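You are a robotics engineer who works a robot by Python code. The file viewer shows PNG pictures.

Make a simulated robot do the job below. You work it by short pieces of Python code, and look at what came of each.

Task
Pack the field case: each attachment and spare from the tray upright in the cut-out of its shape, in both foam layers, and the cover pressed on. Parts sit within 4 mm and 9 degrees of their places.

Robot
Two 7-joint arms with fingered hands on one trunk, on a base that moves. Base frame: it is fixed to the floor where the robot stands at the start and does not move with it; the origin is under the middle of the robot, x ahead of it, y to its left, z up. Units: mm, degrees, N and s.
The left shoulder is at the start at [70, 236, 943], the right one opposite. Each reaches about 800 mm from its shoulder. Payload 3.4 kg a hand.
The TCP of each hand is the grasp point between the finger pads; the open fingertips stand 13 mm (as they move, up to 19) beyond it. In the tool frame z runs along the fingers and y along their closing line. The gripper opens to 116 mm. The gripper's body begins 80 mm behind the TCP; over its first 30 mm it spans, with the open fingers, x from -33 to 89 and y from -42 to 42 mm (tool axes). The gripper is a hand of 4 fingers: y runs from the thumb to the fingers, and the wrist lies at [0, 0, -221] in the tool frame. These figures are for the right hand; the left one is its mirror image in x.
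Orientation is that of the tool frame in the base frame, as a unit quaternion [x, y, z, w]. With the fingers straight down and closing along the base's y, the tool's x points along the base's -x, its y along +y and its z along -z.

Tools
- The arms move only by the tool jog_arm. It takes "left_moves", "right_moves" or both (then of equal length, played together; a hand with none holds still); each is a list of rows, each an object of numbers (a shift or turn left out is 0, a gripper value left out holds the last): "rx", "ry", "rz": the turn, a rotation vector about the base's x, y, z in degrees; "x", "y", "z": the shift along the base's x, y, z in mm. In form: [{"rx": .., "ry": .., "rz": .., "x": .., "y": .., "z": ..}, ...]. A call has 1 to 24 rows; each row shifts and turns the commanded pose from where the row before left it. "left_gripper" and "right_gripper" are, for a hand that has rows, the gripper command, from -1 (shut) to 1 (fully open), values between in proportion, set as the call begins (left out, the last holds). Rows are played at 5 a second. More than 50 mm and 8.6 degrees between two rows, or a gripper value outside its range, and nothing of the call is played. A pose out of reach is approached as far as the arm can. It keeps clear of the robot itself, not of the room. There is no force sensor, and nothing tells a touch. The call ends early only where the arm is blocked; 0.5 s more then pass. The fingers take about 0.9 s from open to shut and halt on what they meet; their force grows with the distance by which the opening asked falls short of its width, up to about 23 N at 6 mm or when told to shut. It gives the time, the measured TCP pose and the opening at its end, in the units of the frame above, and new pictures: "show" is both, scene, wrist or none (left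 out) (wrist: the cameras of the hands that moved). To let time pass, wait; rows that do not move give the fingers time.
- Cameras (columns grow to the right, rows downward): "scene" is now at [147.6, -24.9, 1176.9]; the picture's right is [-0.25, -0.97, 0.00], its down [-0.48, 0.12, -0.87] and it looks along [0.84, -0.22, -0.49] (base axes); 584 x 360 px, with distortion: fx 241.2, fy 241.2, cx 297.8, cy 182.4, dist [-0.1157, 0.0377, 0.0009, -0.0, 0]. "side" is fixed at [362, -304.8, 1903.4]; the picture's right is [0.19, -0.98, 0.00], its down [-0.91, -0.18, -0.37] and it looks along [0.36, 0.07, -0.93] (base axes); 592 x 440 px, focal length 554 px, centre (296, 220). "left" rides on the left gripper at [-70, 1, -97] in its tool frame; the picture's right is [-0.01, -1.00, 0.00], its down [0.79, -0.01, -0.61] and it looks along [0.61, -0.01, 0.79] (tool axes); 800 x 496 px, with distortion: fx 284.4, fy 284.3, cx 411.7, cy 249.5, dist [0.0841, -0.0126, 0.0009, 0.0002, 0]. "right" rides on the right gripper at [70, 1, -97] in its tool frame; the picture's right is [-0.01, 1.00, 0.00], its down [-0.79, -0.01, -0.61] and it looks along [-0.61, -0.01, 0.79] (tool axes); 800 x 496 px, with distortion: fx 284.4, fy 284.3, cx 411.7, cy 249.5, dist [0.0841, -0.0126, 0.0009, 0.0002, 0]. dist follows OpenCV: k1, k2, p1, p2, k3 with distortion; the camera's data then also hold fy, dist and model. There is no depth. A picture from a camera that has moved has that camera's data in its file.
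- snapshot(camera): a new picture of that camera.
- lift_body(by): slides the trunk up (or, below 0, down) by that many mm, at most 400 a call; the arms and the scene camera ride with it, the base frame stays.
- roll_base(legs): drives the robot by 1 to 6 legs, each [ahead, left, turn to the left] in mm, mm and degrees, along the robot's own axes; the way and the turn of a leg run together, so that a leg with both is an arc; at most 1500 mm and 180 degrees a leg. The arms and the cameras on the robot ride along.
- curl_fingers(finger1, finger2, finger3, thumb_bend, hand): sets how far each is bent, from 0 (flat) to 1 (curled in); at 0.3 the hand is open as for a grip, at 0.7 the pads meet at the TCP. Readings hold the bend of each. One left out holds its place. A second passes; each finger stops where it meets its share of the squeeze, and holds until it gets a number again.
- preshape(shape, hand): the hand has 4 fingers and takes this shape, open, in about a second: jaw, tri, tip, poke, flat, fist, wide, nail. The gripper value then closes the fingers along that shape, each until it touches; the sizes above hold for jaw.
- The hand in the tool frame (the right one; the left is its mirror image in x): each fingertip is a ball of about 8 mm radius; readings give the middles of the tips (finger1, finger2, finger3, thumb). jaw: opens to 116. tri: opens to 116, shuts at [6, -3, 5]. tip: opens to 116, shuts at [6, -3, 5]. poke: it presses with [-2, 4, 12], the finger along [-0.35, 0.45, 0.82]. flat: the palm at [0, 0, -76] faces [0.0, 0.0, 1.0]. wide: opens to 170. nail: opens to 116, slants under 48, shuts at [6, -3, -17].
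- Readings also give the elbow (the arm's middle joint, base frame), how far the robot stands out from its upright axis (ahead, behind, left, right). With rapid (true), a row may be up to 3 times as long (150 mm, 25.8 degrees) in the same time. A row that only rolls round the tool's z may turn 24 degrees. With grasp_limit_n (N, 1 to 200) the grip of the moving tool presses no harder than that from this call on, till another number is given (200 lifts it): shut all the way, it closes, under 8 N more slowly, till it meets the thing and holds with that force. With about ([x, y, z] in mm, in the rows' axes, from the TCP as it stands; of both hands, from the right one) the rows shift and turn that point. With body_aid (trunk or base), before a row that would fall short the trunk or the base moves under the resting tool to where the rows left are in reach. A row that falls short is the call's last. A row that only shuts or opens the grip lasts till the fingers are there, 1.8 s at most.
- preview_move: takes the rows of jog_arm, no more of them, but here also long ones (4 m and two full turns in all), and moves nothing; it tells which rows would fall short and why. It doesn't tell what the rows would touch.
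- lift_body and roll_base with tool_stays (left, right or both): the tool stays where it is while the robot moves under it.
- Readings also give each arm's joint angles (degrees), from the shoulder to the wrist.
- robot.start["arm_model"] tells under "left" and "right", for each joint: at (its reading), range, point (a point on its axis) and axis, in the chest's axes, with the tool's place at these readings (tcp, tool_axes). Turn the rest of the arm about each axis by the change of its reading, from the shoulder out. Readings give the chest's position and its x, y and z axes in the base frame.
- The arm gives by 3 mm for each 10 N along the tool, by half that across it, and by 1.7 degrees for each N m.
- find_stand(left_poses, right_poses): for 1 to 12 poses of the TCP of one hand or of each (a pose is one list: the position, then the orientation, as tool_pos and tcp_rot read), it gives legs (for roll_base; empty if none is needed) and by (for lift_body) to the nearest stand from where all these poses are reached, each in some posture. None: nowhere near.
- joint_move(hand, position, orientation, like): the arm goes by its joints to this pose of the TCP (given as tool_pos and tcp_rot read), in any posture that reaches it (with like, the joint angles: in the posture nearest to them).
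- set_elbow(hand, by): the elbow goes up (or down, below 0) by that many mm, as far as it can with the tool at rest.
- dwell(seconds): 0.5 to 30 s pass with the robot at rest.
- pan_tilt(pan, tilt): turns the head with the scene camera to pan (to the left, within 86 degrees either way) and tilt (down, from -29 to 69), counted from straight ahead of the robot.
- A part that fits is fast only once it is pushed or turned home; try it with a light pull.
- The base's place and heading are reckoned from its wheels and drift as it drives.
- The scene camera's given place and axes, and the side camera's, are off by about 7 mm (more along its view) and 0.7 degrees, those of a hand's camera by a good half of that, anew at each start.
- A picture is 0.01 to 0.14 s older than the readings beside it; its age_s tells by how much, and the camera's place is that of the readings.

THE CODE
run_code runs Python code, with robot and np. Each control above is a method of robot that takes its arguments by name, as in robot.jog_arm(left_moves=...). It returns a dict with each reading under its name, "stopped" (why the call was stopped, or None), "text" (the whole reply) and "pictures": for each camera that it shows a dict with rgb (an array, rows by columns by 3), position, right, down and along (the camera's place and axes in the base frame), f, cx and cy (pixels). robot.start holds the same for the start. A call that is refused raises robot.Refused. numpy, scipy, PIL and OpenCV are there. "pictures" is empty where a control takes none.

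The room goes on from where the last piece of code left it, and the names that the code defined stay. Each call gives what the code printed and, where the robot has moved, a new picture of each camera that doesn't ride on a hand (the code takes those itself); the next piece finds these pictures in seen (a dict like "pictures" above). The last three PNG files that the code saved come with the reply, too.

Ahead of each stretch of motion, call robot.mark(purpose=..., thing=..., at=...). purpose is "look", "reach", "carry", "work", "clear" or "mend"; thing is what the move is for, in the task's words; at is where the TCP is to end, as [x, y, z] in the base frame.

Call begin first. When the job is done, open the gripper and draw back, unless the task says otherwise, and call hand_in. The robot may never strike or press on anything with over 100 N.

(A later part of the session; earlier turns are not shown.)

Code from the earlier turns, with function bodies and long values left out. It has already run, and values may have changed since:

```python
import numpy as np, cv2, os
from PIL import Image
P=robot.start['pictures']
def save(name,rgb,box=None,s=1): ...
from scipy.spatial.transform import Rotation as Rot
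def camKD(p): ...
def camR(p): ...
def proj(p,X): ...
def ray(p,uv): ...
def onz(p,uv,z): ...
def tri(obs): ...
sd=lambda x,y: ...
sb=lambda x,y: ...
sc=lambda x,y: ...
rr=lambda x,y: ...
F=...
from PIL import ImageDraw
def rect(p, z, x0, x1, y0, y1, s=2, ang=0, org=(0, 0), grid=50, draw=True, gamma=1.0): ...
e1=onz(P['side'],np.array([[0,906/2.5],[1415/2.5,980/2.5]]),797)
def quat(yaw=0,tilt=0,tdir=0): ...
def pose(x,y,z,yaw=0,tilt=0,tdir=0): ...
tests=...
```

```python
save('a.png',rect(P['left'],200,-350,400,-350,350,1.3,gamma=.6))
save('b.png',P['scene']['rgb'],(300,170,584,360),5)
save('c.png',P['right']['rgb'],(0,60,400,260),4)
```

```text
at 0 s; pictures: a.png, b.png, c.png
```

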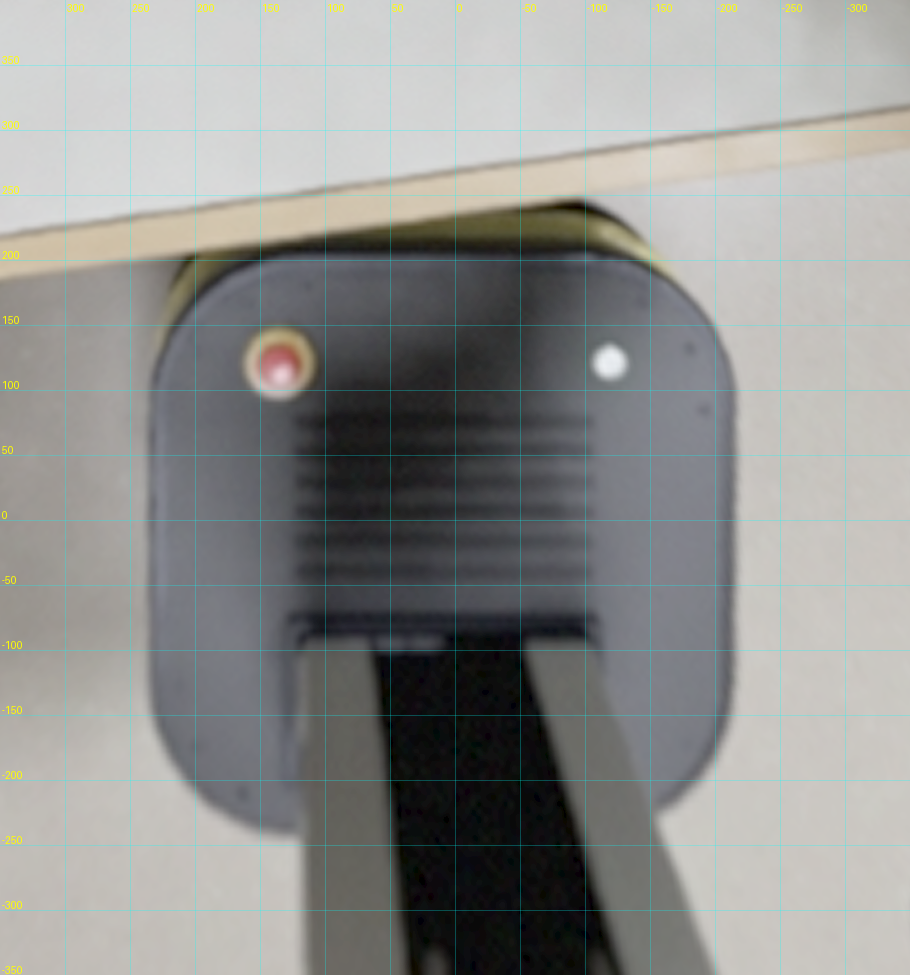

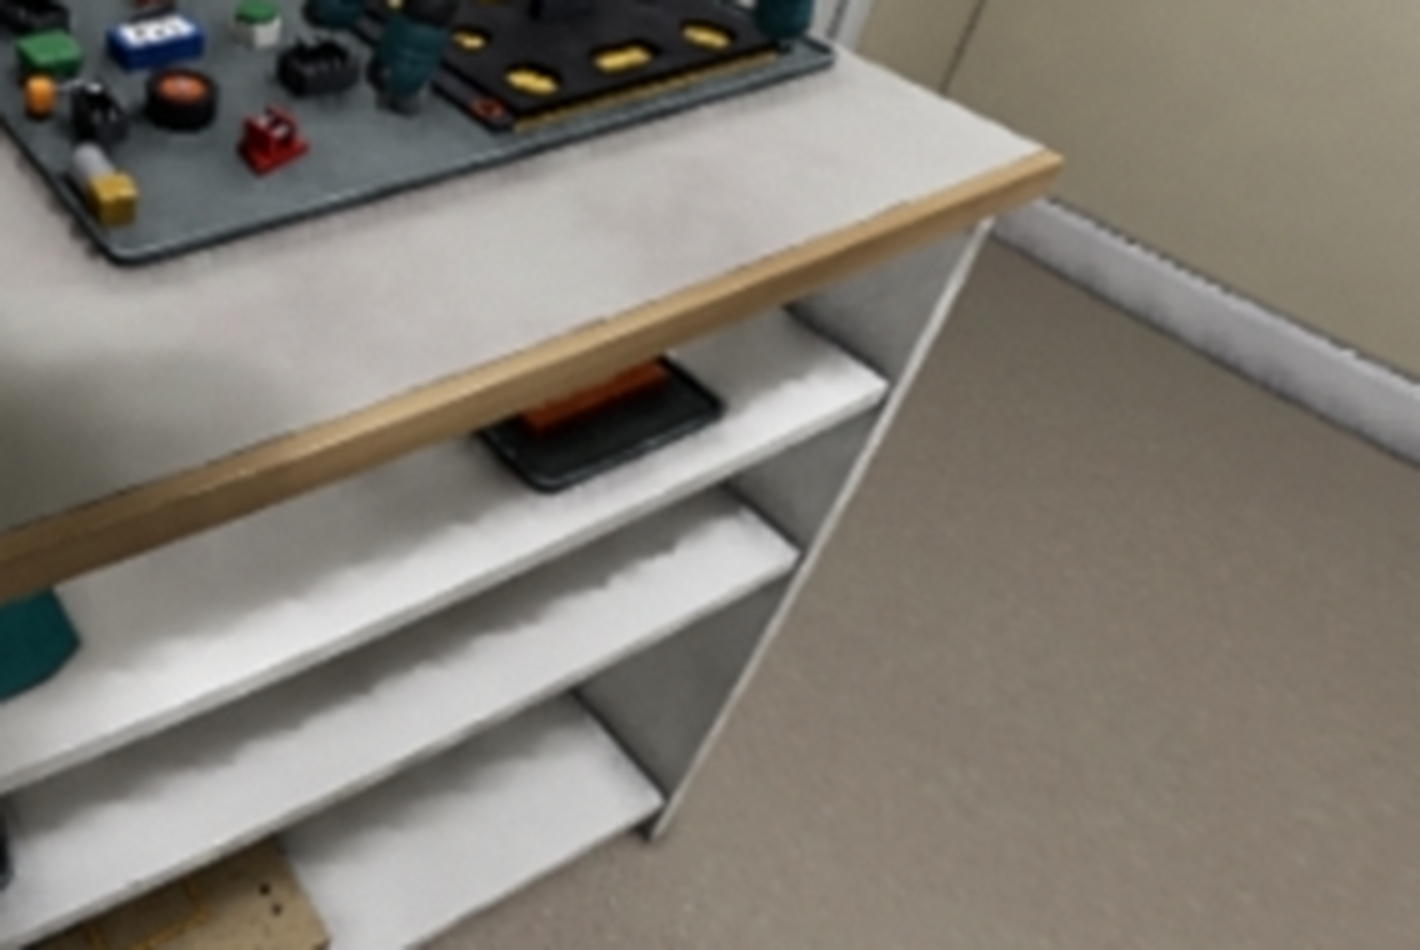

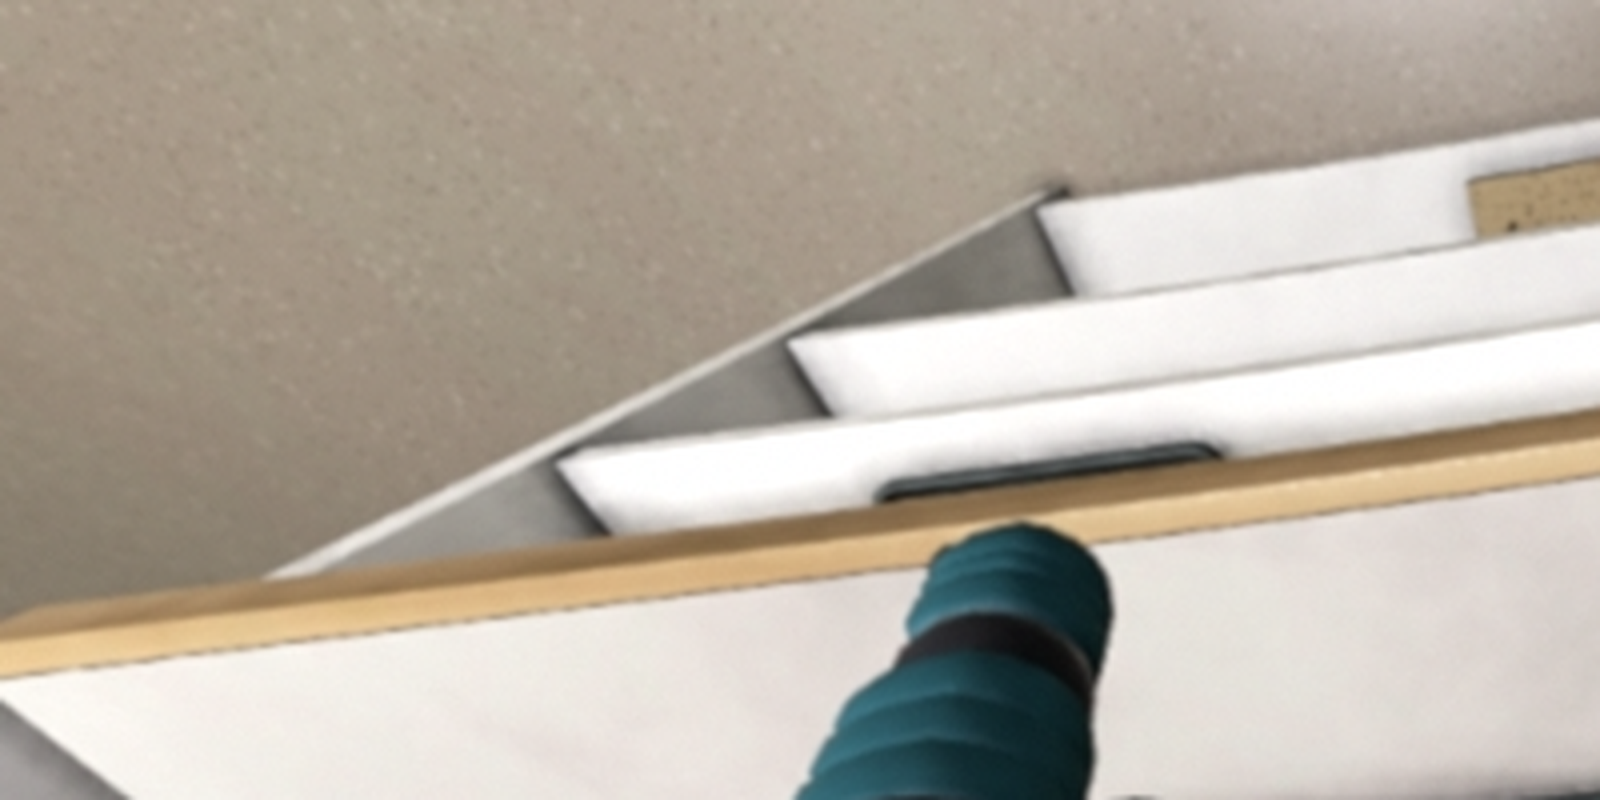

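```python
s5=lambda x,y:np.array([300+x/5-.5,170+y/5-.5]); r4=lambda x,y:np.array([x/4-.5,60+y/4-.5])
TA=np.radians(8.3)
def uv_of(X): 
    X=np.asarray(X,float); return np.stack([(X[...,0]-428)*np.cos(TA)+X[...,1]*np.sin(TA),-(X[...,0]-428)*np.sin(TA)+X[...,1]*np.cos(TA)],-1)
def xy_of(u,v): return np.array([428+u*np.cos(TA)-v*np.sin(TA),u*np.sin(TA)+v*np.cos(TA)])
for a,b in [(s5(657,838),r4(1062,186)),(s5(663,799),r4(1036,210)),(s5(799,552),r4(787,344)),(s5(886,384),r4(556,463))]:
    X,e=tri([(P['scene'],a),(P['right'],b)]);print(X.round(),uv_of(X).round(),e)
print(uv_of(onz(P['scene'],s5(657,838),0)),uv_of(onz(P['right'],r4(1062,186),0)))
print('edge',uv_of(onz(P['right'],np.array([r4(0,678),r4(1600,477),r4(0,645),r4(1600,447)]),797)))
print('edge',uv_of(onz(P['scene'],np.array([s5(0,532),s5(1040,148),s5(0,565),s5(1062,160)]),797)))
AM=robot.start['arm_model']
def fk(hand,q):
    m=AM[hand]; T=np.eye(4); pts=[]; axs=[]
    for i in range(7):
        a=np.array(m['axis'][i]);a=a/np.linalg.norm(a); p=np.array(m['point'][i])
        pts.append(T[:3,:3]@p+T[:3,3]); axs.append(T[:3,:3]@a)
        R=Rot.from_rotvec(a*np.radians(q[i]-m['at'][i])).as_matrix()
        M=np.eye(4);M[:3,:3]=R;M[:3,3]=p-R@p; T=T@M
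    Rt=T[:3,:3]@np.array(m['tool_axes']).T
    return T[:3,:3]@np.array(m['tcp'])+T[:3,3],Rt,np.array(pts),np.array(axs)
q=list(AM['right']['at'])
for e in (2,5,10,15,20,30,45,60):
    q[3]=e; t,R,pts,_=fk('right',q); print(e,np.linalg.norm(pts[5]-pts[1]).round(1))
```

```text
[ 551. -780.   -3.] [   9. -790.] [array([-2.2, -1.1]), array([-2.8, -2.6])]
[ 566. -791.   32.] [  22. -802.] [array([-1.5, -0.7]), array([-1.9, -1.7])]
[ 567. -790.  394.] [  23. -802.] [array([-1.9, -0.6]), array([-3.2, -2.1])]
[ 571. -797.  570.] [  26. -810.] [array([-1.9, -0.3]), array([-4.2, -1.9])]
[-3.81169952e-01 -7.93503647e+02] [  17.47481081 -783.20223632]
edge [[ 1.00395399e+01 -7.86282092e+02]
 [ 1.27938431e+01 -2.78077698e+02]
 [-4.78018130e-01 -7.74850517e+02]
 [ 3.49413819e+00 -2.76368042e+02]]
edge [[ 4.66116404e-01 -1.05320830e+02]
 [-3.83071496e+00 -7.91659080e+02]
 [-1.35161727e+01 -9.93863364e+01]
 [-1.73794185e+01 -7.90267253e+02]]
2 577.8
5 578.9
10 579.7
15 579.5
20 578.1
30 572.2
45 555.1
60 528.5
at 0 s; pictures: none, as the robot has not moved
```

```python
import time
pts_w={'wheelA':(946,-190),'swA':(977,-267),'swB':(905,-315),'bw':(965,-362),'probe':(915,-382),'longb':(838,-217),'hook':(845,-317),'gsq':(770,-216),'batt':(780,-291),'hexg':(790,-367),'beacon':(727,-198),'smallb':(700,-226),'wheelB':(708,-280),'wideb':(722,-376),'nut':(684,-418),'red':(655,-313),'motor':(640,-206),
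'cFL':(864,112),'cNL':(750,92),'cFR':(890,-45),'cNR':(776,-65),'uph':(755,-580)}
def stand(theta,v0,margin=30):
    th=np.radians(theta)
    ext=115*(abs(np.cos(th))+abs(np.sin(th)))+110
    uc=15-margin-ext
    # shoulder offset in table frame
    su=69*np.cos(th)+236*np.sin(th); sv=69*np.sin(th)-236*np.cos(th)
    return xy_of(uc,v0-sv),theta+8.3,uc+su
def to_robot(xy,st):
    c,h,_=st; h=np.radians(h); d=np.asarray(xy)-c
    return np.array([d[0]*np.cos(h)+d[1]*np.sin(h),-d[0]*np.sin(h)+d[1]*np.cos(h)])
for th,v0 in [(60,-230),(75,-230),(90,-230),(75,-280),(90,-280)]:
    st=stand(th,v0); print(th,v0,st[0].round(),round(st[2]))
    print({k:(int(np.linalg.norm(to_robot(p,st)-[69,-236])),int(np.degrees(np.arctan2(*(to_robot(p,st)-[69,-236])[::-1])))) for k,p in pts_w.items()})
st=stand(75,-240)
def prev(seq,st,lift):
    cur=np.array([406.7,-257,1032.3]);rows=[];yaw=0
    for k,z,yw in seq:
        p=np.r_[to_robot(pts_w[k],st),z-lift]; d=p-cur;cur=p
        rows.append(dict(x=d[0],y=d[1],z=d[2],rz=yw-yaw));yaw=yw
    return robot.preview_move(right_moves=rows)
t=time.time()
r=prev([('wheelB',900,-75),('wheelB',812,-75),('cFL',880,-75),('cFL',820,-75),('swA',880,-75),('swA',812,-75),('motor',880,-75),('motor',812,-75)],st,150)
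print(r,time.time()-t)
```

```text
60 -230 [ 174. -211.] -43
{'wheelA': (529, -63), 'swA': (559, -71), 'swB': (493, -77), 'bw': (561, -81), 'probe': (518, -84), 'longb': (419, -66), 'hook': (434, -79), 'gsq': (352, -65), 'batt': (366, -77), 'hexg': (394, -88), 'beacon': (310, -61), 'smallb': (281, -66), 'wheelB': (293, -77), 'wideb': (335, -93), 'nut': (323, -103), 'red': (249, -86), 'motor': (223, -61), 'cFL': (564, -30), 'cNL': (464, -23), 'cFR': (507, -46), 'cNR': (395, -43), 'uph': (482, -114)}
75 -230 [ 199. -271.] -20
{'wheelA': (506, -78), 'swA': (536, -87), 'swB': (471, -93), 'bw': (539, -97), 'probe': (497, -101), 'longb': (396, -81), 'hook': (412, -95), 'gsq': (328, -80), 'batt': (343, -93), 'hexg': (374, -104), 'beacon': (287, -76), 'smallb': (258, -82), 'wheelB': (271, -93), 'wideb': (316, -110), 'nut': (306, -121), 'red': (229, -104), 'motor': (200, -76), 'cFL': (543, -44), 'cNL': (446, -37), 'cFR': (485, -60), 'cNR': (373, -56), 'uph': (469, -131)}
90 -230 [ 234. -331.] -4
{'wheelA': (490, -93), 'swA': (521, -102), 'swB': (456, -109), 'bw': (525, -113), 'probe': (482, -116), 'longb': (380, -96), 'hook': (397, -111), 'gsq': (312, -96), 'batt': (328, -109), 'hexg': (360, -120), 'beacon': (271, -91), 'smallb': (242, -97), 'wheelB': (256, -109), 'wideb': (303, -127), 'nut': (295, -138), 'red': (215, -121), 'motor': (184, -91), 'cFL': (530, -58), 'cNL': (433, -50), 'cFR': (469, -75), 'cNR': (358, -71), 'uph': (460, -148)}
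75 -280 [ 206. -321.] -20
{'wheelA': (505, -73), 'swA': (528, -81), 'swB': (457, -87), 'bw': (522, -92), 'probe': (477, -95), 'longb': (394, -74), 'hook': (398, -88), 'gsq': (327, -72), 'batt': (331, -85), 'hexg': (352, -97), 'beacon': (290, -66), 'smallb': (257, -71), 'wheelB': (259, -83), 'wideb': (289, -102), 'nut': (272, -113), 'red': (209, -92), 'motor': (205, -62), 'cFL': (571, -39), 'cNL': (478, -32), 'cFR': (500, -55), 'cNR': (391, -50), 'uph': (428, -127)}
90 -280 [ 241. -380.] -4
{'wheelA': (489, -87), 'swA': (512, -97), 'swB': (442, -103), 'bw': (507, -107), 'probe': (462, -111), 'longb': (378, -89), 'hook': (382, -104), 'gsq': (311, -86), 'batt': (315, -100), 'hexg': (337, -113), 'beacon': (274, -81), 'smallb': (241, -85), 'wheelB': (243, -98), 'wideb': (275, -119), 'nut': (260, -130), 'red': (193, -108), 'motor': (189, -76), 'cFL': (558, -54), 'cNL': (467, -45), 'cFR': (484, -69), 'cNR': (377, -63), 'uph': (419, -144)}
{'stopped': None, 'text': 'right hand would fall short: row 1, 2, 3, 7, 8 (row 1: joint 1, 6 at its end (1 is at the shoulder); short by 371.0 mm and 55.0 degrees; the last pose is in reach with the trunk moved by 100.0 mm; with body_aid the robot looks for a place from which the rows are in reach)\nright fingertips at the last pose, as now bent (base frame): [[184.0, -392.0, 657.0], [194.0, -429.0, 657.0], [67.0, -463.0, 657.0], [57.0, -426.0, 657.0]]', 'right hand would fall short': 'row 1, 2, 3, 7, 8 (row 1: joint 1, 6 at its end (1 is at the shoulder); short by 371.0 mm and 55.0 degrees; the last pose is in reach with the trunk moved by 100.0 mm; with body_aid the robot looks for a place from which the rows are in reach)', 'right fingertips at the last pose, as now bent (base frame)': [[184.0, -392.0, 657.0], [194.0, -429.0, 657.0], [67.0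, -463.0, 657.0], [57.0, -426.0, 657.0]], 'pictures': {}} 0.3030393123626709
at 0 s; pictures: scene, side
```

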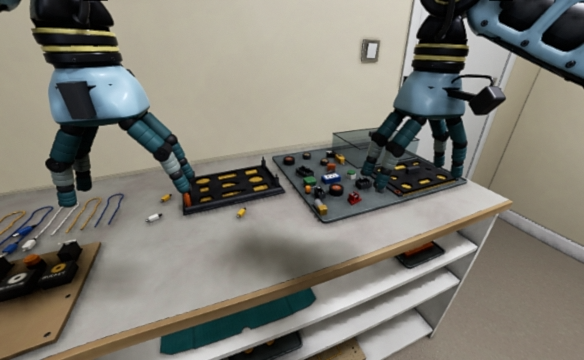

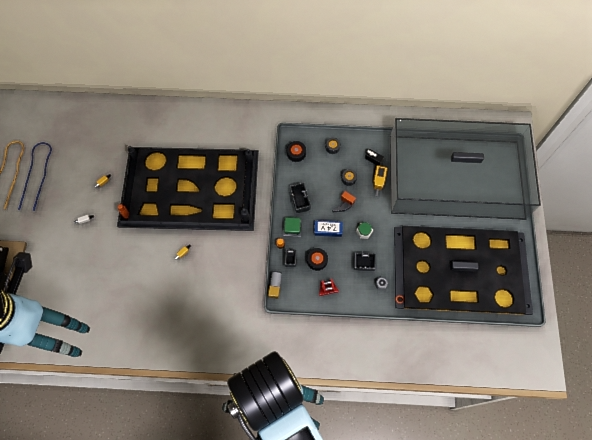

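```python
m=AM['right']; LIM=np.array(m['range'])
t0,R0_,pts0,ax0=fk('right',np.zeros(7))
print(pts0.round(1));print(ax0.round(3));print(t0.round(1),R0_.round(3))
```

```text
[[ 6.760e+01 -1.687e+02  4.000e-01]
 [ 6.760e+01 -2.356e+02  5.000e-01]
 [ 6.780e+01 -2.357e+02 -8.160e+01]
 [ 9.700e+01 -2.358e+02 -2.729e+02]
 [ 6.860e+01 -2.359e+02 -3.700e+02]
 [ 6.920e+01 -2.361e+02 -5.765e+02]
 [ 6.930e+01 -2.360e+02 -6.315e+02]]
[[ 0.    -1.     0.   ]
 [-1.    -0.    -0.002]
 [ 0.003 -0.001 -1.   ]
 [-0.    -1.     0.001]
 [ 0.003 -0.001 -1.   ]
 [-0.    -1.     0.001]
 [ 0.003 -0.001 -1.   ]]
[  69.8 -236.  -797.9] [[ 0.     1.     0.003]
 [ 1.    -0.    -0.001]
 [-0.001  0.003 -1.   ]]
at 0 s; pictures: none, as the robot has not moved
```

```python
S0=np.array([67.6,-235.6,0.4]); EU=np.array([29.,0,-273.3]); EF=np.array([-29.,0,-303.6]); LT=221.4
def Ry(a): return Rot.from_euler('y',a,degrees=True).as_matrix()
def Rx(a): return Rot.from_euler('x',a,degrees=True).as_matrix()
def Rz(a): return Rot.from_euler('z',a,degrees=True).as_matrix()
_e=np.linspace(11.5,170,600); _d=np.array([np.linalg.norm(EU+Ry(-e)@EF) for e in _e])
T0=np.array([[0,1,0],[1,0,0],[0,0,-1.]])
def ikall(tcp,Rt,sw):
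    # tcp in chest frame; sw: swivel in deg (0 = elbow up, + = elbow to the right of the shoulder-wrist line)
    W=tcp-Rt[:,2]*LT-S0; d=np.linalg.norm(W)
    if d>_d[0] or d<_d[-1]: return None
    e=np.interp(-d,-_d,_e); w0=EU+Ry(-e)@EF; w0/=d
    b0=np.array([0,1.,0]); n0=np.cross(b0,w0)   # elbow bulges to -x side at rest
    if n0[0]>0: n0=-n0
    F0=np.array([w0,n0,np.cross(w0,n0)]).T
    w=W/d; up=np.array([0,0,1.])-w*w[2]; up/=np.linalg.norm(up); rt=np.cross(w,up)
    s=np.radians(np.atleast_1d(sw)); n=np.cos(s)[:,None]*up+np.sin(s)[:,None]*rt
    F=np.stack([np.tile(w,(len(s),1)),n,np.cross(w,n)],-1)
    Rs=F@F0.T
    a=-Rot.from_matrix(Rs).as_euler('YXZ',degrees=True)
    Rw=np.transpose(Rs@Ry(-e),(0,2,1))@Rt@T0.T
    b=-Rot.from_matrix(Rw).as_euler('ZYZ',degrees=True)
    wrap=lambda x:(x+180)%360-180
    a2=np.c_[wrap(a[:,0]+180),180-a[:,1],wrap(a[:,2]+180)]
    b2=np.c_[wrap(b[:,0]+180),-b[:,1],wrap(b[:,2]+180)]
    return a,a2,e,b,b2
def margin(q,l): return np.minimum(q-l[:,0],l[:,1]-q).min(-1)
r=ikall(np.array(m['tcp']),np.array(m['tool_axes']).T,np.arange(30,100,10))
print(np.c_[r[0],r[4]].round(),r[2])
SW=np.arange(-180,180,10)
import warnings; warnings.simplefilter('ignore')
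def fmap(xy,dz,tilt=0):
    Rt=Rot.from_quat(quat(0)).as_matrix()
    r=ikall(np.r_[xy,dz-LT],Rt,SW)
    if r is None or r[2]>142: return 'out'
    s=''
    for i in range(len(SW)):
        m1=margin(r[0][i],LIM[:3]);m2=margin(r[1][i],LIM[:3]);mw=margin(r[4][i][:2],LIM[4:6])
        s+= '.' if (mw<2 or max(m1,m2)<2) else ('X' if min(m1,m2)>2 else 'a' if m1>2 else 'b')
    return s
for dz in (0,-100,-200):
    print('dz',dz); print(' '*12+''.join('|' if s%90==0 else ' ' for s in SW))
    for az in (-30,-60,-75,-90,-105,-120):
        for d in (230,320,430,530):
            xy=S0[:2]+d*np.array([np.cos(np.radians(az)),np.sin(np.radians(az))])
            print(f'{az:5d} {d:5d} ',fmap(xy,dz))
```

```text
[[ 177.   22. -162.  -22.   95.  106.]
 [ 174.   28. -154.  -28.   98.  112.]
 [ 169.   34. -145.  -35.  102.  117.]
 [ 164.   40. -134.  -41.  106.  123.]
 [ 156.   44. -122.  -47.  110.  128.]
 [ 146.   48. -109.  -53.  115.  132.]
 [ 136.   49.  -94.  -59.  121.  136.]] 87.70568345344404
dz 0
            |        |        |        |        
  -30   230  out
  -30   320  ..............aaa....bbbbbbbXa......
  -30   430  ......aaaaaaaaaaa....bbbbbXaaaa.....
  -30   530  ....aaaaaaaaaaaa....bbbbXaaaaaaaa...
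  -60   230  out
  -60   320  .......aaaaaaaaaaa....bbbbbbbX......
  -60   430  ......aaaaaaaaaaaaaXbbbbbbbbbXX.....
  -60   530  ....aaaaaaaaaaaXXXXXbbbbbbbbaaaaa...
  -75   230  out
  -75   320  .......aaaaaaaaaaa......bbbbbb......
  -75   430  ......aaaaaaaaaaaXbbbbbbbbbbbXX.....
  -75   530  ....aaaaaaaaaXXXXXXXbbbbbbbbbXXXX...
  -90   230  out
  -90   320  .......aaaaaaaaaa...................
  -90   430  ......aaaaaaXXXXXbbbbbbbbbbbbbX.....
  -90   530  ....aaaaaaaaXXXXXbbbbbbbbbbbbbXXX...
 -105   230  out
 -105   320  .......aaaaaXaaaa...................
 -105   430  ......aaaaaXXXXXbbbb................
 -105   530  ....aaaaaaaXXXXbbbbbbbbbbbbbbbbXX...
 -120   230  out
 -120   320  .......aaaaXXXXa....................
 -120   430  ......aaaaaXXXbbbb..................
 -120   530  ....bb...a.......bbbbb..........a...
dz -100
            |        |        |        |        
  -30   230  ....................bbbbbbbbXaaa....
  -30   320  .............aa.....bbbbbbbaaaaa....
  -30   430  ....aaaaaaaaaaaa....bbbbbaaaaaaaa...
  -30   530  ..aaaaaaaaaaaaa........aaaaaaaaaaaa.
  -60   230  ........aaaaaaaaaaabbbbbbbbbbaaa....
  -60   320  .....aaaaaaaaaaaaaXXbbbbbbbbbXXa....
  -60   430  ....aaaaaaaaaaaaaXXXXbbbbbbbXXXXX...
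  -60   530  ..aaaaaaaaaaaaaaabbbbbbbbaaaaaaaaaa.
  -75   230  .....aaaaaaaaaaaaabbbbbbb.....aa....
  -75   320  .....aaaaaaaaaaaaXXbbbbbbbbbbaaa....
  -75   430  ....aaaaaaaaaaXXXXXbbbbbbbbbXXXXX...
  -75   530  ..aaaaaaaaaaaaaXXXXXXbbbbbbXXXXXaaa.
  -90   230  .....aaaaaaaaaaaXXbbb.........aa....
  -90   320  .....aaaaaaaaXXXXXbbbbbb.....aaa....
  -90   430  ....aaaaaaaaaXXXXXbbbbbbbbbbbXaaa...
  -90   530  ..aaaaaaaaaaaaXXXXbbbbbbbbbbXXXXXXX.
 -105   230  .....aaaaaaaXXXXXbb...........aa....
 -105   320  .....aaaaaaaXXXXbbbb..........aa....
 -105   430  ....aaaaaaaaXXXXbbbbbbb.......aaa...
 -105   530  ..aaaaaaaaaaaXXbbbbbbbbbbbbbbXXXXXX.
 -120   230  .....aaaaaaaXXXXbb..................
 -120   320  .....aaaaaaaXXXbbbb...........aa....
 -120   430  ....aaaaaaaaXXbbbbbb..........aaa...
 -120   530  ..Xbb.....bb........bbbbb.....aaaaX.
dz -200
            |        |        |        |        
  -30   230  ...................bbbbbbbaaaaaaaa..
  -30   320  ...a........aa......bbbb.aaaaaaaaa..
  -30   430  ..aaaaaaaaaaaaa.........aaaaaaaaaaa.
  -30   530  ..aaaaaaaaaaaaa.......aaaaaaaaaaaaa.
  -60   230  ........aaaaaaaaaX.XXbbbbbbbXaaaaa..
  -60   320  ...aaaaaaaaaaaaaXXXXXbbbbbbXXXaaaa..
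  -60   430  ..aaaaaaaaaaaaaa.bbbbbbbbaaaaaaXaaa.
  -60   530  ..aaaaaaaaaaaa.......aaaaaaaaaaaaaa.
  -75   230  ....aaaaaaaaaaaXXX.bbbbbbbb..aaaaa..
  -75   320  ...aaaaaaaaaaaaXXXXbbbbbbbbbaaaaaa..
  -75   430  ..aaaaaaaaaaaaaaXXXXbbbbbbbXXXXXaaa.
  -75   530  ..aaaaaaaaaaa.......aaaaaaaaaaaaaaa.
  -90   230  ...aaaaaaaaaaaXXXX.bbbbbb....aaaaa..
  -90   320  ...aaaaaaaaaaaXXXXbbbbbbbb...aaaaa..
  -90   430  ..aaaaaaaaaaaaaXXXbbbbbbbbbbXaaaaaa.
  -90   530  ..aaaaaaaaa.......aa...aaaXXXXXXXXa.
 -105   230  ...aaaaaaaaaaaXXbb.bbb.......aaaa...
 -105   320  ...aaaaaaaaaaaXXbbbbbbb......aaaaa..
 -105   430  ..aaaaaaaaaaaaXXbbbbbbbbb...aaaaaaa.
 -105   530  ..aaaa.......aXXb.......bbXXXXXXXXX.
 -120   230  ...aaaaaaaaaaXXbbb.b................
 -120   320  ...aaaaaaaaaaXXbbbbbb........aaaaa..
 -120   430  ..aaaa......aX.......b.......aaaaaa.
 -120   530  ..bbbbbbbbXXXXbb.......bbbbbXXXXXXX.
at 0 s; pictures: none, as the robot has not moved
```

```python
SWn=np.arange(60,171,5); SWf=np.arange(-120,-29,5)
def best(xy,z,lift,sw):
    Rt=Rot.from_quat(quat(0)).as_matrix()
    r=ikall(np.r_[xy,z-944-lift],Rt,sw)
    if r is None: return -99,0
    mm=np.minimum(np.minimum(margin(r[0],LIM[:3]),margin(r[4][:,:2],LIM[4:6])),min(144-r[2],r[2]-18))
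    i=np.argmax(mm); return mm[i],sw[i]
for name,sw in (('nat',SWn),('fwd',SWf)):
  res=[]
  for th in (55,65,75,85,90):
    for v0 in (-120,-160,-200,-240,-280):
      st=stand(th,v0)
      for L in (150,200,250,300):
        ms={k:min(best(to_robot(p,st),z,L,sw)[0] for z in (812,885)) for k,p in pts_w.items()}
        srt=sorted(ms.items(),key=lambda a:a[1])
        res.append((srt[0][1]+0.3*srt[2][1],th,v0,L,[(k,round(v)) for k,v in srt[:5]]))
  res.sort(key=lambda a:-a[0]); print(name)
  for r in res[:10]: print(r[1:])
```

```text
nat
(75, -200, 250, [('motor', -3), ('red', 6), ('bw', 8), ('hexg', 9), ('wideb', 9)])
(75, -240, 250, [('motor', -3), ('red', 1), ('smallb', 8), ('wideb', 9), ('hexg', 9)])
(90, -200, 300, [('red', -2), ('motor', -1), ('nut', 2), ('bw', 4), ('wideb', 6)])
(65, -200, 200, [('motor', -3), ('red', 3), ('wheelB', 4), ('nut', 5), ('wideb', 5)])
(90, -240, 300, [('red', -2), ('motor', -1), ('nut', 1), ('wideb', 5), ('cFL', 6)])
(65, -240, 200, [('motor', -3), ('red', 1), ('nut', 4), ('wideb', 4), ('wheelB', 5)])
(65, -200, 150, [('motor', -4), ('nut', -1), ('wideb', 0), ('red', 0), ('wheelB', 1)])
(90, -160, 250, [('motor', -4), ('red', -3), ('bw', 0), ('nut', 1), ('wheelB', 6)])
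(85, -200, 250, [('motor', -5), ('red', 0), ('nut', 3), ('smallb', 7), ('hexg', 9)])
(65, -240, 150, [('motor', -4), ('nut', -2), ('wideb', -1), ('uph', 0), ('red', 0)])
fwd
(90, -240, 300, [('motor', -1), ('red', 3), ('cFL', 6), ('smallb', 10), ('wheelB', 12)])
(75, -200, 250, [('motor', -3), ('red', 6), ('bw', 8), ('smallb', 10), ('wheelB', 14)])
(65, -200, 150, [('motor', -4), ('red', 5), ('smallb', 10), ('wheelB', 14), ('bw', 16)])
(65, -240, 200, [('motor', -3), ('red', 1), ('smallb', 9), ('cFL', 10), ('wheelB', 11)])
(75, -240, 250, [('motor', -3), ('red', 1), ('smallb', 8), ('cFL', 10), ('wheelB', 11)])
(65, -200, 200, [('motor', -3), ('red', 6), ('bw', 6), ('smallb', 10), ('wheelB', 14)])
(90, -160, 250, [('motor', -4), ('bw', 0), ('red', 8), ('smallb', 9), ('uph', 10)])
(65, -240, 150, [('motor', -4), ('red', 1), ('smallb', 8), ('wheelB', 11), ('beacon', 15)])
(85, -200, 250, [('motor', -5), ('red', 4), ('smallb', 7), ('wheelB', 11), ('beacon', 13)])
(75, -200, 200, [('motor', -6), ('red', 3), ('smallb', 7), ('wheelB', 11), ('beacon', 13)])
at 0 s; pictures: none, as the robot has not moved
```

```python
def prev(seq,st,lift,pre=[]):
    cur=np.array([406.7,-257,1032.3]);rows=[];yaw=0
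    for k,z,yw in pre+seq:
        p=np.r_[to_robot(pts_w[k],st),z-lift] if isinstance(k,str) else np.r_[k,z-lift]
        d=p-cur;cur=p
        rows.append(dict(x=d[0],y=d[1],z=d[2],rz=yw-yaw));yaw=yw
    r=robot.preview_move(right_moves=rows); return r['text'].split('\n')[0]
for th,v0,L in [(70,-200,230),(75,-200,250),(70,-210,260),(65,-200,220)]:
    st=stand(th,v0); Y=-th
    print('==',th,v0,L)
    pre=[((380,-450),1000,Y/2),('longb',960,Y)]
    for k,c in [('wheelB','cFL'),('red','cNL'),('wideb','cNR'),('bw','cFR'),('motor','cNL'),('nut','cNL'),('swA','cFR'),('uph','cNR')]:
        print(k,prev([(k,885,Y),(k,812,Y),(k,885,Y),(c,885,Y),(c,820,Y)],st,L,pre))
```

```text
== 70 -200 230
wheelB right hand would fall short: row 3, 5, 7 (row 3: joint 2 at its end (1 is at the shoulder); short by 98.0 mm and 0.0 degrees; another posture of the arm reaches the last pose; with body_aid the robot looks for a place from which the rows are in reach)
red right hand would fall short: row 3, 4, 5, 6 (row 3: joint 2 at its end (1 is at the shoulder); short by 161.0 mm and 0.0 degrees; another posture of the arm reaches the last pose; with body_aid the robot looks for a place from which the rows are in reach)
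wideb right hand would fall short: row 3 (row 3: joint 2 at its end (1 is at the shoulder); short by 146.0 mm and 0.0 degrees; another posture of the arm reaches the last pose; with body_aid the robot looks for a place from which the rows are in reach)
bw every row is in reach
motor right hand would fall short: row 3, 4, 5 (row 3: joint 2 at its end (1 is at the shoulder); short by 125.0 mm and 0.0 degrees; another posture of the arm reaches the last pose; with body_aid the robot looks for a place from which the rows are in reach)
nut right hand would fall short: row 3, 4, 5, 6 (row 3: joint 2 at its end (1 is at the shoulder); short by 207.0 mm and 0.0 degrees; another posture of the arm reaches the last pose; with body_aid the robot looks for a place from which the rows are in reach)
swA every row is in reach
uph right hand would fall short: row 3 (row 3: joint 2 at its end (1 is at the shoulder); short by 307.0 mm and 0.0 degrees; another posture of the arm reaches the last pose; with body_aid the robot looks for a place from which the rows are in reach)
== 75 -200 250
wheelB right hand would fall short: row 7 (row 7: joint 1 at its end (1 is at the shoulder); short by 29.0 mm and 0.0 degrees; another posture of the arm reaches the last pose; with body_aid the robot looks for a place from which the rows are in reach)
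red right hand would fall short: row 3, 4, 5, 6 (row 3: joint 2 at its end (1 is at the shoulder); short by 185.0 mm and 0.0 degrees; another posture of the arm reaches the last pose; with body_aid the robot looks for a place from which the rows are in reach)
wideb every row is in reach
bw every row is in reach
motor right hand would fall short: row 3, 5 (row 3: joint 2 at its end (1 is at the shoulder); short by 153.0 mm and 0.0 degrees; another posture of the arm reaches the last pose; with body_aid the robot looks for a place from which the rows are in reach)
nut right hand would fall short: row 3 (row 3: joint 2 at its end (1 is at the shoulder); short by 227.0 mm and 0.0 degrees; another posture of the arm reaches the last pose; with body_aid the robot looks for a place from which the rows are in reach)
swA every row is in reach
uph right hand would fall short: row 4, 5 (row 4: joint 2, 3 at its end (1 is at the shoulder); short by 61.0 mm and 0.0 degrees; another posture of the arm reaches the last pose; with body_aid the robot looks for a place from which the rows are in reach)
== 70 -210 260
wheelB every row is in reach
red every row is in reach
wideb every row is in reach
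bw every row is in reach
motor right hand would fall short: row 3, 5 (row 3: joint 2, 4 at its end (1 is at the shoulder); short by 8.0 mm and 0.0 degrees; another posture of the arm reaches the last pose; with body_aid the robot looks for a place from which the rows are in reach)
nut every row is in reach
swA every row is in reach
uph every row is in reach
== 65 -200 220
wheelB right hand would fall short: row 3, 5, 7 (row 3: joint 2 at its end (1 is at the shoulder); short by 57.0 mm and 0.0 degrees; another posture of the arm reaches the last pose; with body_aid the robot looks for a place from which the rows are in reach)
red right hand would fall short: row 3, 4, 5, 6 (row 3: joint 2 at its end (1 is at the shoulder); short by 128.0 mm and 0.0 degrees; another posture of the arm reaches the last pose; with body_aid the robot looks for a place from which the rows are in reach)
wideb right hand would fall short: row 3, 4 (row 3: joint 2 at its end (1 is at the shoulder); short by 114.0 mm and 0.0 degrees; another posture of the arm reaches the last pose; with body_aid the robot looks for a place from which the rows are in reach)
bw every row is in reach
motor right hand would fall short: row 3, 5 (row 3: joint 2 at its end (1 is at the shoulder); short by 65.0 mm and 0.0 degrees; another posture of the arm reaches the last pose; with body_aid the robot looks for a place from which the rows are in reach)
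nut right hand would fall short: row 3, 4, 5, 6 (row 3: joint 2 at its end (1 is at the shoulder); short by 173.0 mm and 0.0 degrees; another posture of the arm reaches the last pose; with body_aid the robot looks for a place from which the rows are in reach)
swA every row is in reach
uph right hand would fall short: row 3 (row 3: joint 2 at its end (1 is at the shoulder); short by 256.0 mm and 0.0 degrees; another posture of the arm reaches the last pose; with body_aid the robot looks for a place from which the rows are in reach)
at 0 s; pictures: scene, side
```

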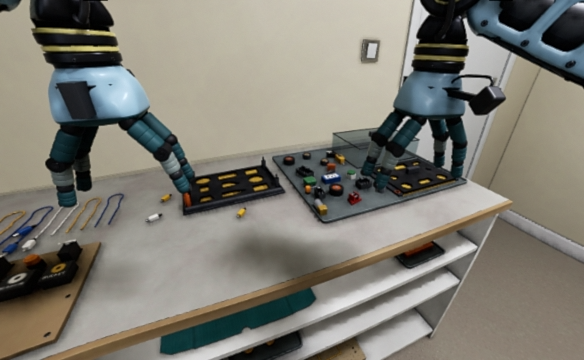

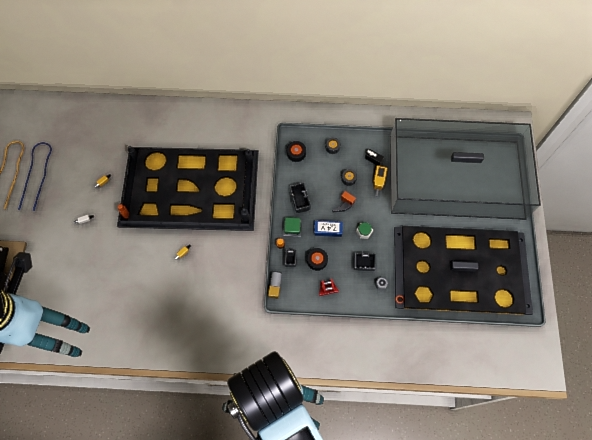

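```python
st=stand(70,-210,35); print(st)
c,h,_=st; dth=np.radians(h+0.2)
disp=Rz(0.2)[:2,:2]@c
leg=Rz(-np.degrees(dth)/2)[:2,:2]@disp*(dth/2)/np.sin(dth/2)
print(leg)
endp=c+Rz(h)[:2,:2]@np.array([406.7,-257])
robot.mark(purpose='reach',thing='stand beside the tray and the field case',at=[float(endp[0]),float(endp[1]),1292.])
r=robot.lift_body(by=260); print(r['stopped'],r['right_tool_pos'])
r=robot.roll_base(legs=[[float(leg[0]),float(leg[1]),float(h+0.2)]]); print(r['text'])
```

```text
(array([ 181.53126627, -232.1327343 ]), 78.3, np.float64(-32.030119477885876))
[  -5.70234748 -319.00984716]
None [408.3, -257.9, 1289.9]
clock: 7.6
left_tool_pos: [155.9, 232.4, 1301.5]
left_tcp_rot: [-0.622, 0.783, 0.0, -0.002]
left_finger_gap: 116.0
left_shape: jaw
left_bend: [0.3, 0.3, 0.3, 0.3]
left_fingertips: [[-18.6, 66.0, 4.5], [19.5, 66.8, 5.5], [19.0, -66.1, 5.2], [-18.9, -66.2, 4.8]]
left_joint angles: [133.4, 24.9, -93.5, 71.8, -55.3, 115.3, -36.3]
left_elbow: [-79.1, 103.3, 1380.0]
right_tool_pos: [520.4, 113.4, 1292.2]
right_tcp_rot: [-0.623, 0.782, 0.0, -0.001]
right_finger_gap: 115.7
right_shape: jaw
right_bend: [0.3, 0.3, 0.3, 0.3]
right_fingertips: [[18.6, 65.8, 4.9], [-19.1, 65.7, 3.9], [-19.4, -65.4, 5.6], [18.8, -66.2, 5.4]]
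right_joint angles: [146.2, 47.5, -108.4, 87.4, -53.0, 115.5, 132.2]
right_elbow: [628.8, -133.5, 1370.5]
trunk travel left (down, up): [-709.0, 231.0]
robot x, y, heading: [179.2, -225.3, 76.8]
stands out: [537.0, 263.0, 392.0, 492.0]
chest position: [178.8, -222.7, 1200.9]
chest axes: [[0.2251, 0.9743, -0.0027], [-0.9743, 0.2251, 0.0002], [0.0008, 0.0026, 1.0]]
head pan, tilt: [-14.4, 29.5]
cut short: leg 1
at 8 s; pictures: scene, side
```

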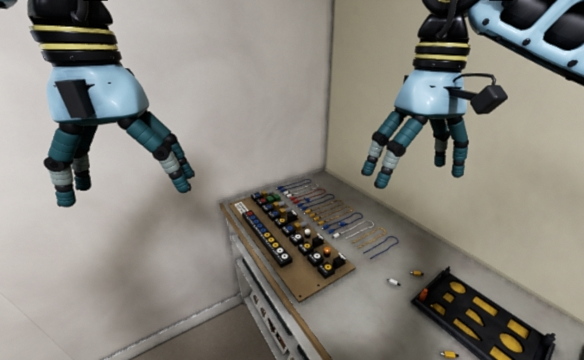

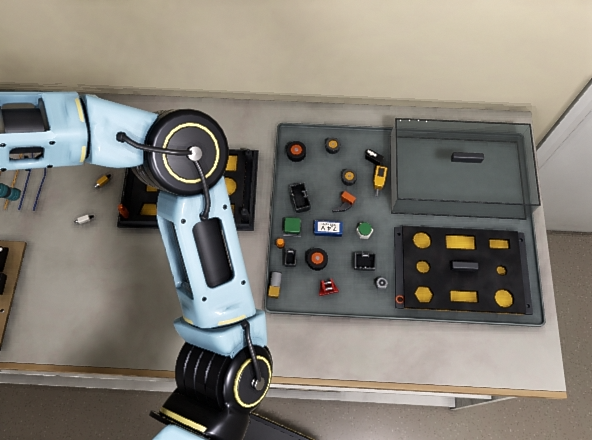

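```python
print({k:v for k,v in r.items() if k in('stopped','cut short')})
def snap(cam):
    r=robot.snapshot(camera=cam); return r['pictures'][cam]
pl=snap('left'); pr=snap('right')
save('a.png',pl['rgb'],None,2); save('b.png',pr['rgb'],None,2)
```

```text
{'stopped': None, 'cut short': 'leg 1'}
at 8 s; pictures: a.png, b.png
```

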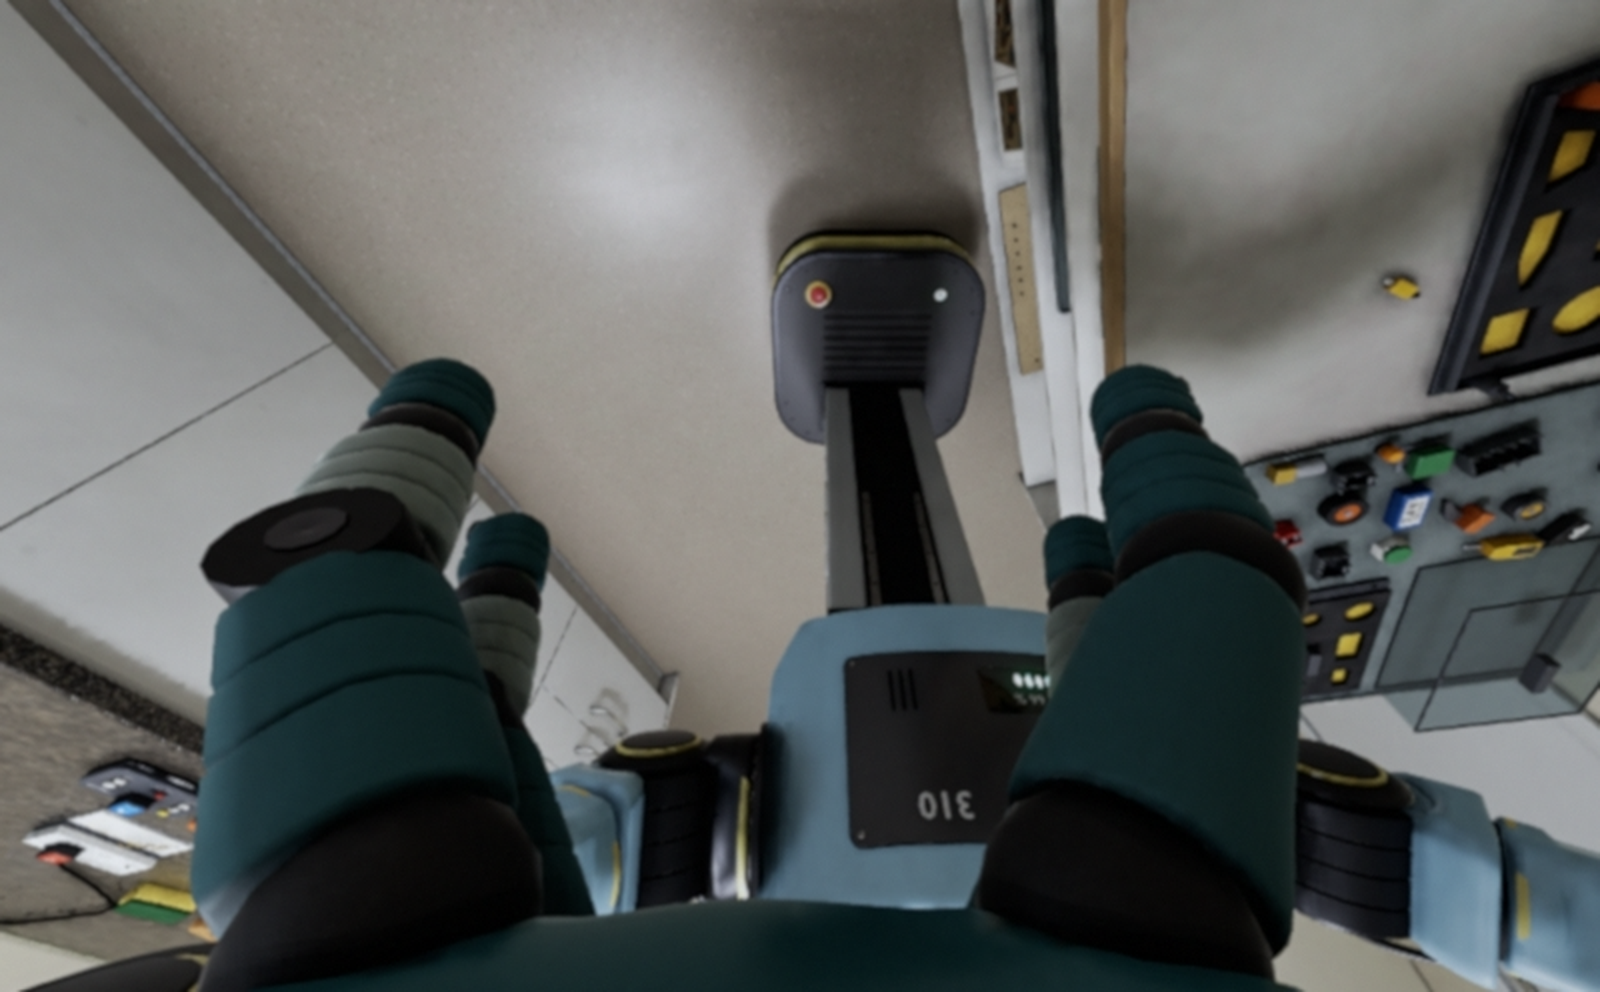

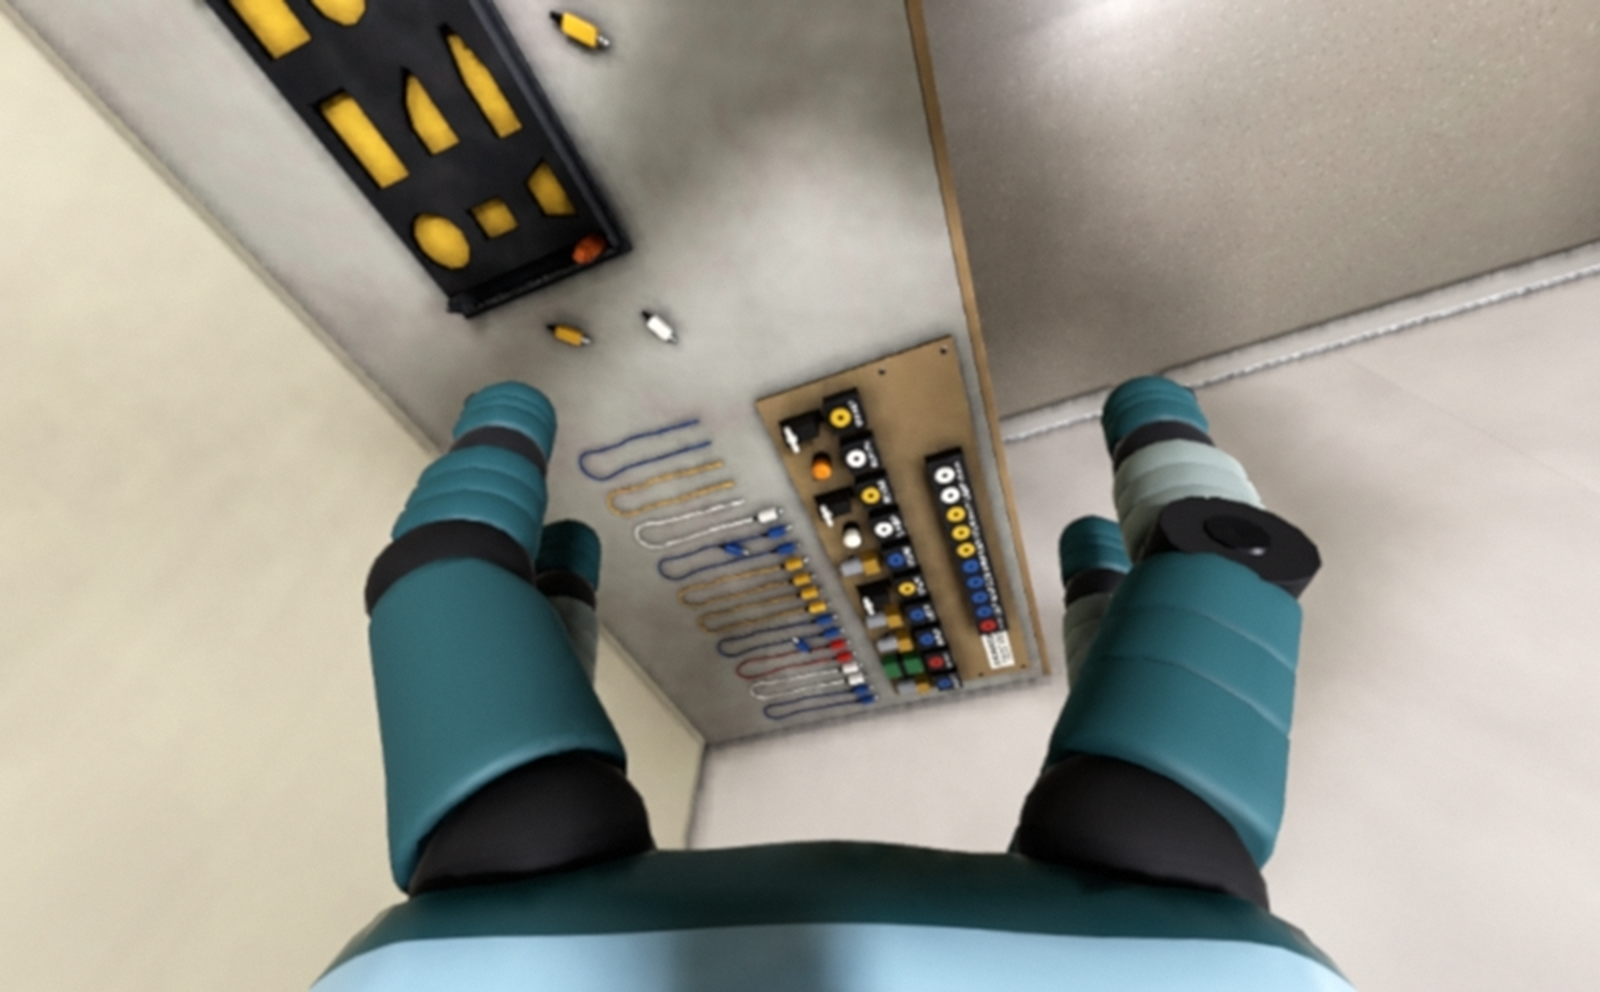

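```python
from scipy.spatial.transform import Slerp
cur=r
def tcp(): return np.array(cur['right_tool_pos'],float)
def rot(): return Rot.from_quat(cur['right_tcp_rot'])
def RQ(yaw,tilt=0,tdir=0): return Rot.from_quat(quat(yaw,tilt,tdir))
def yaw_of(R): 
    M=R.as_matrix(); return np.degrees(np.arctan2(-M[1,0],-M[0,0]))
def mkrows(wps,p0=None,R0=None,vmax=42,wmax=8.0,round_=25,ease=True,vend=None):
    """wps: list of (pos, Rotation or None). polyline with rounded corners, eased."""
    p0=tcp() if p0 is None else np.asarray(p0,float); R0=rot() if R0 is None else R0
    Ps=[p0]+[np.asarray(w[0],float) for w in wps]; Rs=[R0]
    for w in wps: Rs.append(w[1] if w[1] is not None else Rs[-1])
    # dense samples, measured in 'row units'
    pp=[p0];rv=[R0]
    for i in range(len(wps)):
        dv=(Rs[i+1]*Rs[i].inv()).as_rotvec()
        if len(wps[i])>2 and wps[i][2] is not None: dv=np.radians(wps[i][2])
        n=max(2,int(max(np.linalg.norm(Ps[i+1]-Ps[i]),np.degrees(np.linalg.norm(dv))*vmax/wmax)))
        for k in range(1,n+1):
            pp.append(Ps[i]+(Ps[i+1]-Ps[i])*k/n); rv.append(Rot.from_rotvec(dv*k/n)*Rs[i])
    pp=np.array(pp); N=len(pp)
    if round_>0 and len(wps)>1:
        q=pp.copy()
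        for i in range(N):
            h=int(min(round_,i,N-1-i)); q[i]=pp[i-h:i+h+1].mean(0)
        pp=q
    L=N-1
    n=int(np.ceil(L/vmax))
    if ease:
        def prof(n):
            w=np.ones(n)
            if n>=3: w[0]=.5;w[-1]=.35
            if n>=5: w[-2]=.7
            if n==2: w[-1]=.6
            return w/w.sum()
        while (prof(n)*L).max()>vmax: n+=1
        s=np.r_[0,np.cumsum(prof(n))]*L
    else: s=np.linspace(0,L,n+1)
    rows=[];pa=pp[0];Ra=rv[0]
    for t in s[1:]:
        i=min(int(t),N-2);f=t-i
        pb=pp[i]*(1-f)+pp[i+1]*f
        Rb=Rot.from_rotvec((rv[i+1]*rv[i].inv()).as_rotvec()*f)*rv[i]
        d=pb-pa; w=np.degrees((Rb*Ra.inv()).as_rotvec())
        rows.append(dict(x=float(d[0]),y=float(d[1]),z=float(d[2]),rx=float(w[0]),ry=float(w[1]),rz=float(w[2])))
        pa,Ra=pb,Rb
    return rows
def pv(rows): return robot.preview_move(right_moves=rows)['text'].split('\n')[0]
def longrows(wps,p0=None,R0=None):
    pa=tcp() if p0 is None else p0; Ra=rot() if R0 is None else R0; rows=[]
    for w in wps:
        pb=np.asarray(w[0],float);Rb=w[1] if w[1] is not None else Ra
        d=pb-pa; v=np.degrees((Rb*Ra.inv()).as_rotvec())
        rows.append(dict(x=float(d[0]),y=float(d[1]),z=float(d[2]),rx=float(v[0]),ry=float(v[1]),rz=float(v[2]))); pa,Ra=pb,Rb
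    return rows
PICS=[]
def status():
    print('t',cur['clock'],'tcp',cur['right_tool_pos'],'yaw %.1f'%yaw_of(rot()),'tilt %.1f'%np.degrees(np.arccos(-rot().as_matrix()[2,2])),'gap',cur['right_finger_gap'],'q',cur['right_joint angles'],'elb',cur['right_elbow'],'chest z',cur['chest position'][2],'stopped',cur['stopped'],{k:v for k,v in cur.items() if 'short' in k or 'block' in k})
def shot(cam='right'):
    p=snap(cam); p['tcp']=tcp(); p['rot']=rot(); p['cam']=cam; p['tips']=np.array(cur['right_fingertips']); p['t']=cur['clock']; PICS.append(p); print('pic',len(PICS)-1,cam); return p
def play(rows,grip=None,**kw):
    global cur
    for i in range(0,len(rows),24):
        a=dict(right_moves=rows[i:i+24],**kw)
        if grip is not None: a['right_gripper']=float(grip)
        cur=robot.jog_arm(**a)
        if cur['stopped'] or any('short' in k for k in cur): print(cur['text']); break
    status()
def tochest(X): 
    A=np.array(cur['chest axes']); return (np.asarray(X)-cur['chest position'])@A.T
def postures(X,R,sw=np.arange(60,171,10)):
    A=np.array(cur['chest axes']); r=ikall(tochest(X),A@R.as_matrix(),sw)
    if r is None: return None
    return np.c_[sw,r[0],np.full(len(sw),r[2]),r[4]]
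np.set_printoptions(suppress=True,linewidth=200,precision=2)
for X in ([790,30,930],[800,-280,920],[708,-280,815]):
    print(X);print(postures(X,RQ(8.3),np.arange(90,151,15)).round())
Y=RQ(8.3)
print(pv(longrows([([640,80,1050],RQ(45)),([770,30,930],Y),([800,-280,920],Y),([708,-280,880],Y),([708,-280,812],Y)])))
print(pv(longrows([([770,30,930],Y),([800,-280,920],Y),([708,-280,880],Y),([708,-280,812],Y)])))
```

```text
[790, 30, 930]
[[  90.  -37.   85.   32.   93.  -94.   85.  159.]
 [ 105.  -11.   74.   17.   93. -105.   95.  157.]
 [ 120.   -2.   63.   18.   93. -117.  105.  153.]
 [ 135.    5.   53.   21.   93. -130.  114.  147.]
 [ 150.   12.   42.   26.   93. -145.  121.  139.]]
[800, -280, 920]
[[  90.  -84.   35.   79.  108.  -97.   84.  122.]
 [ 105.  -69.   32.   79.  108. -106.   96.  119.]
 [ 120.  -55.   30.   80.  108. -117.  106.  115.]
 [ 135.  -41.   28.   81.  108. -129.  116.  108.]
 [ 150.  -27.   26.   83.  108. -143.  124.   99.]]
[708, -280, 815]
[[  90.  -77.   21.   58.  121. -115.   74.  127.]
 [ 105.  -65.   14.   61.  121. -122.   85.  121.]
 [ 120.  -53.    8.   65.  121. -131.   95.  114.]
 [ 135.  -40.    3.   70.  121. -141.  104.  105.]
 [ 150.  -27.   -1.   76.  121. -152.  110.   94.]]
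every row is in reach
every row is in reach
at 8 s; pictures: scene, side
```

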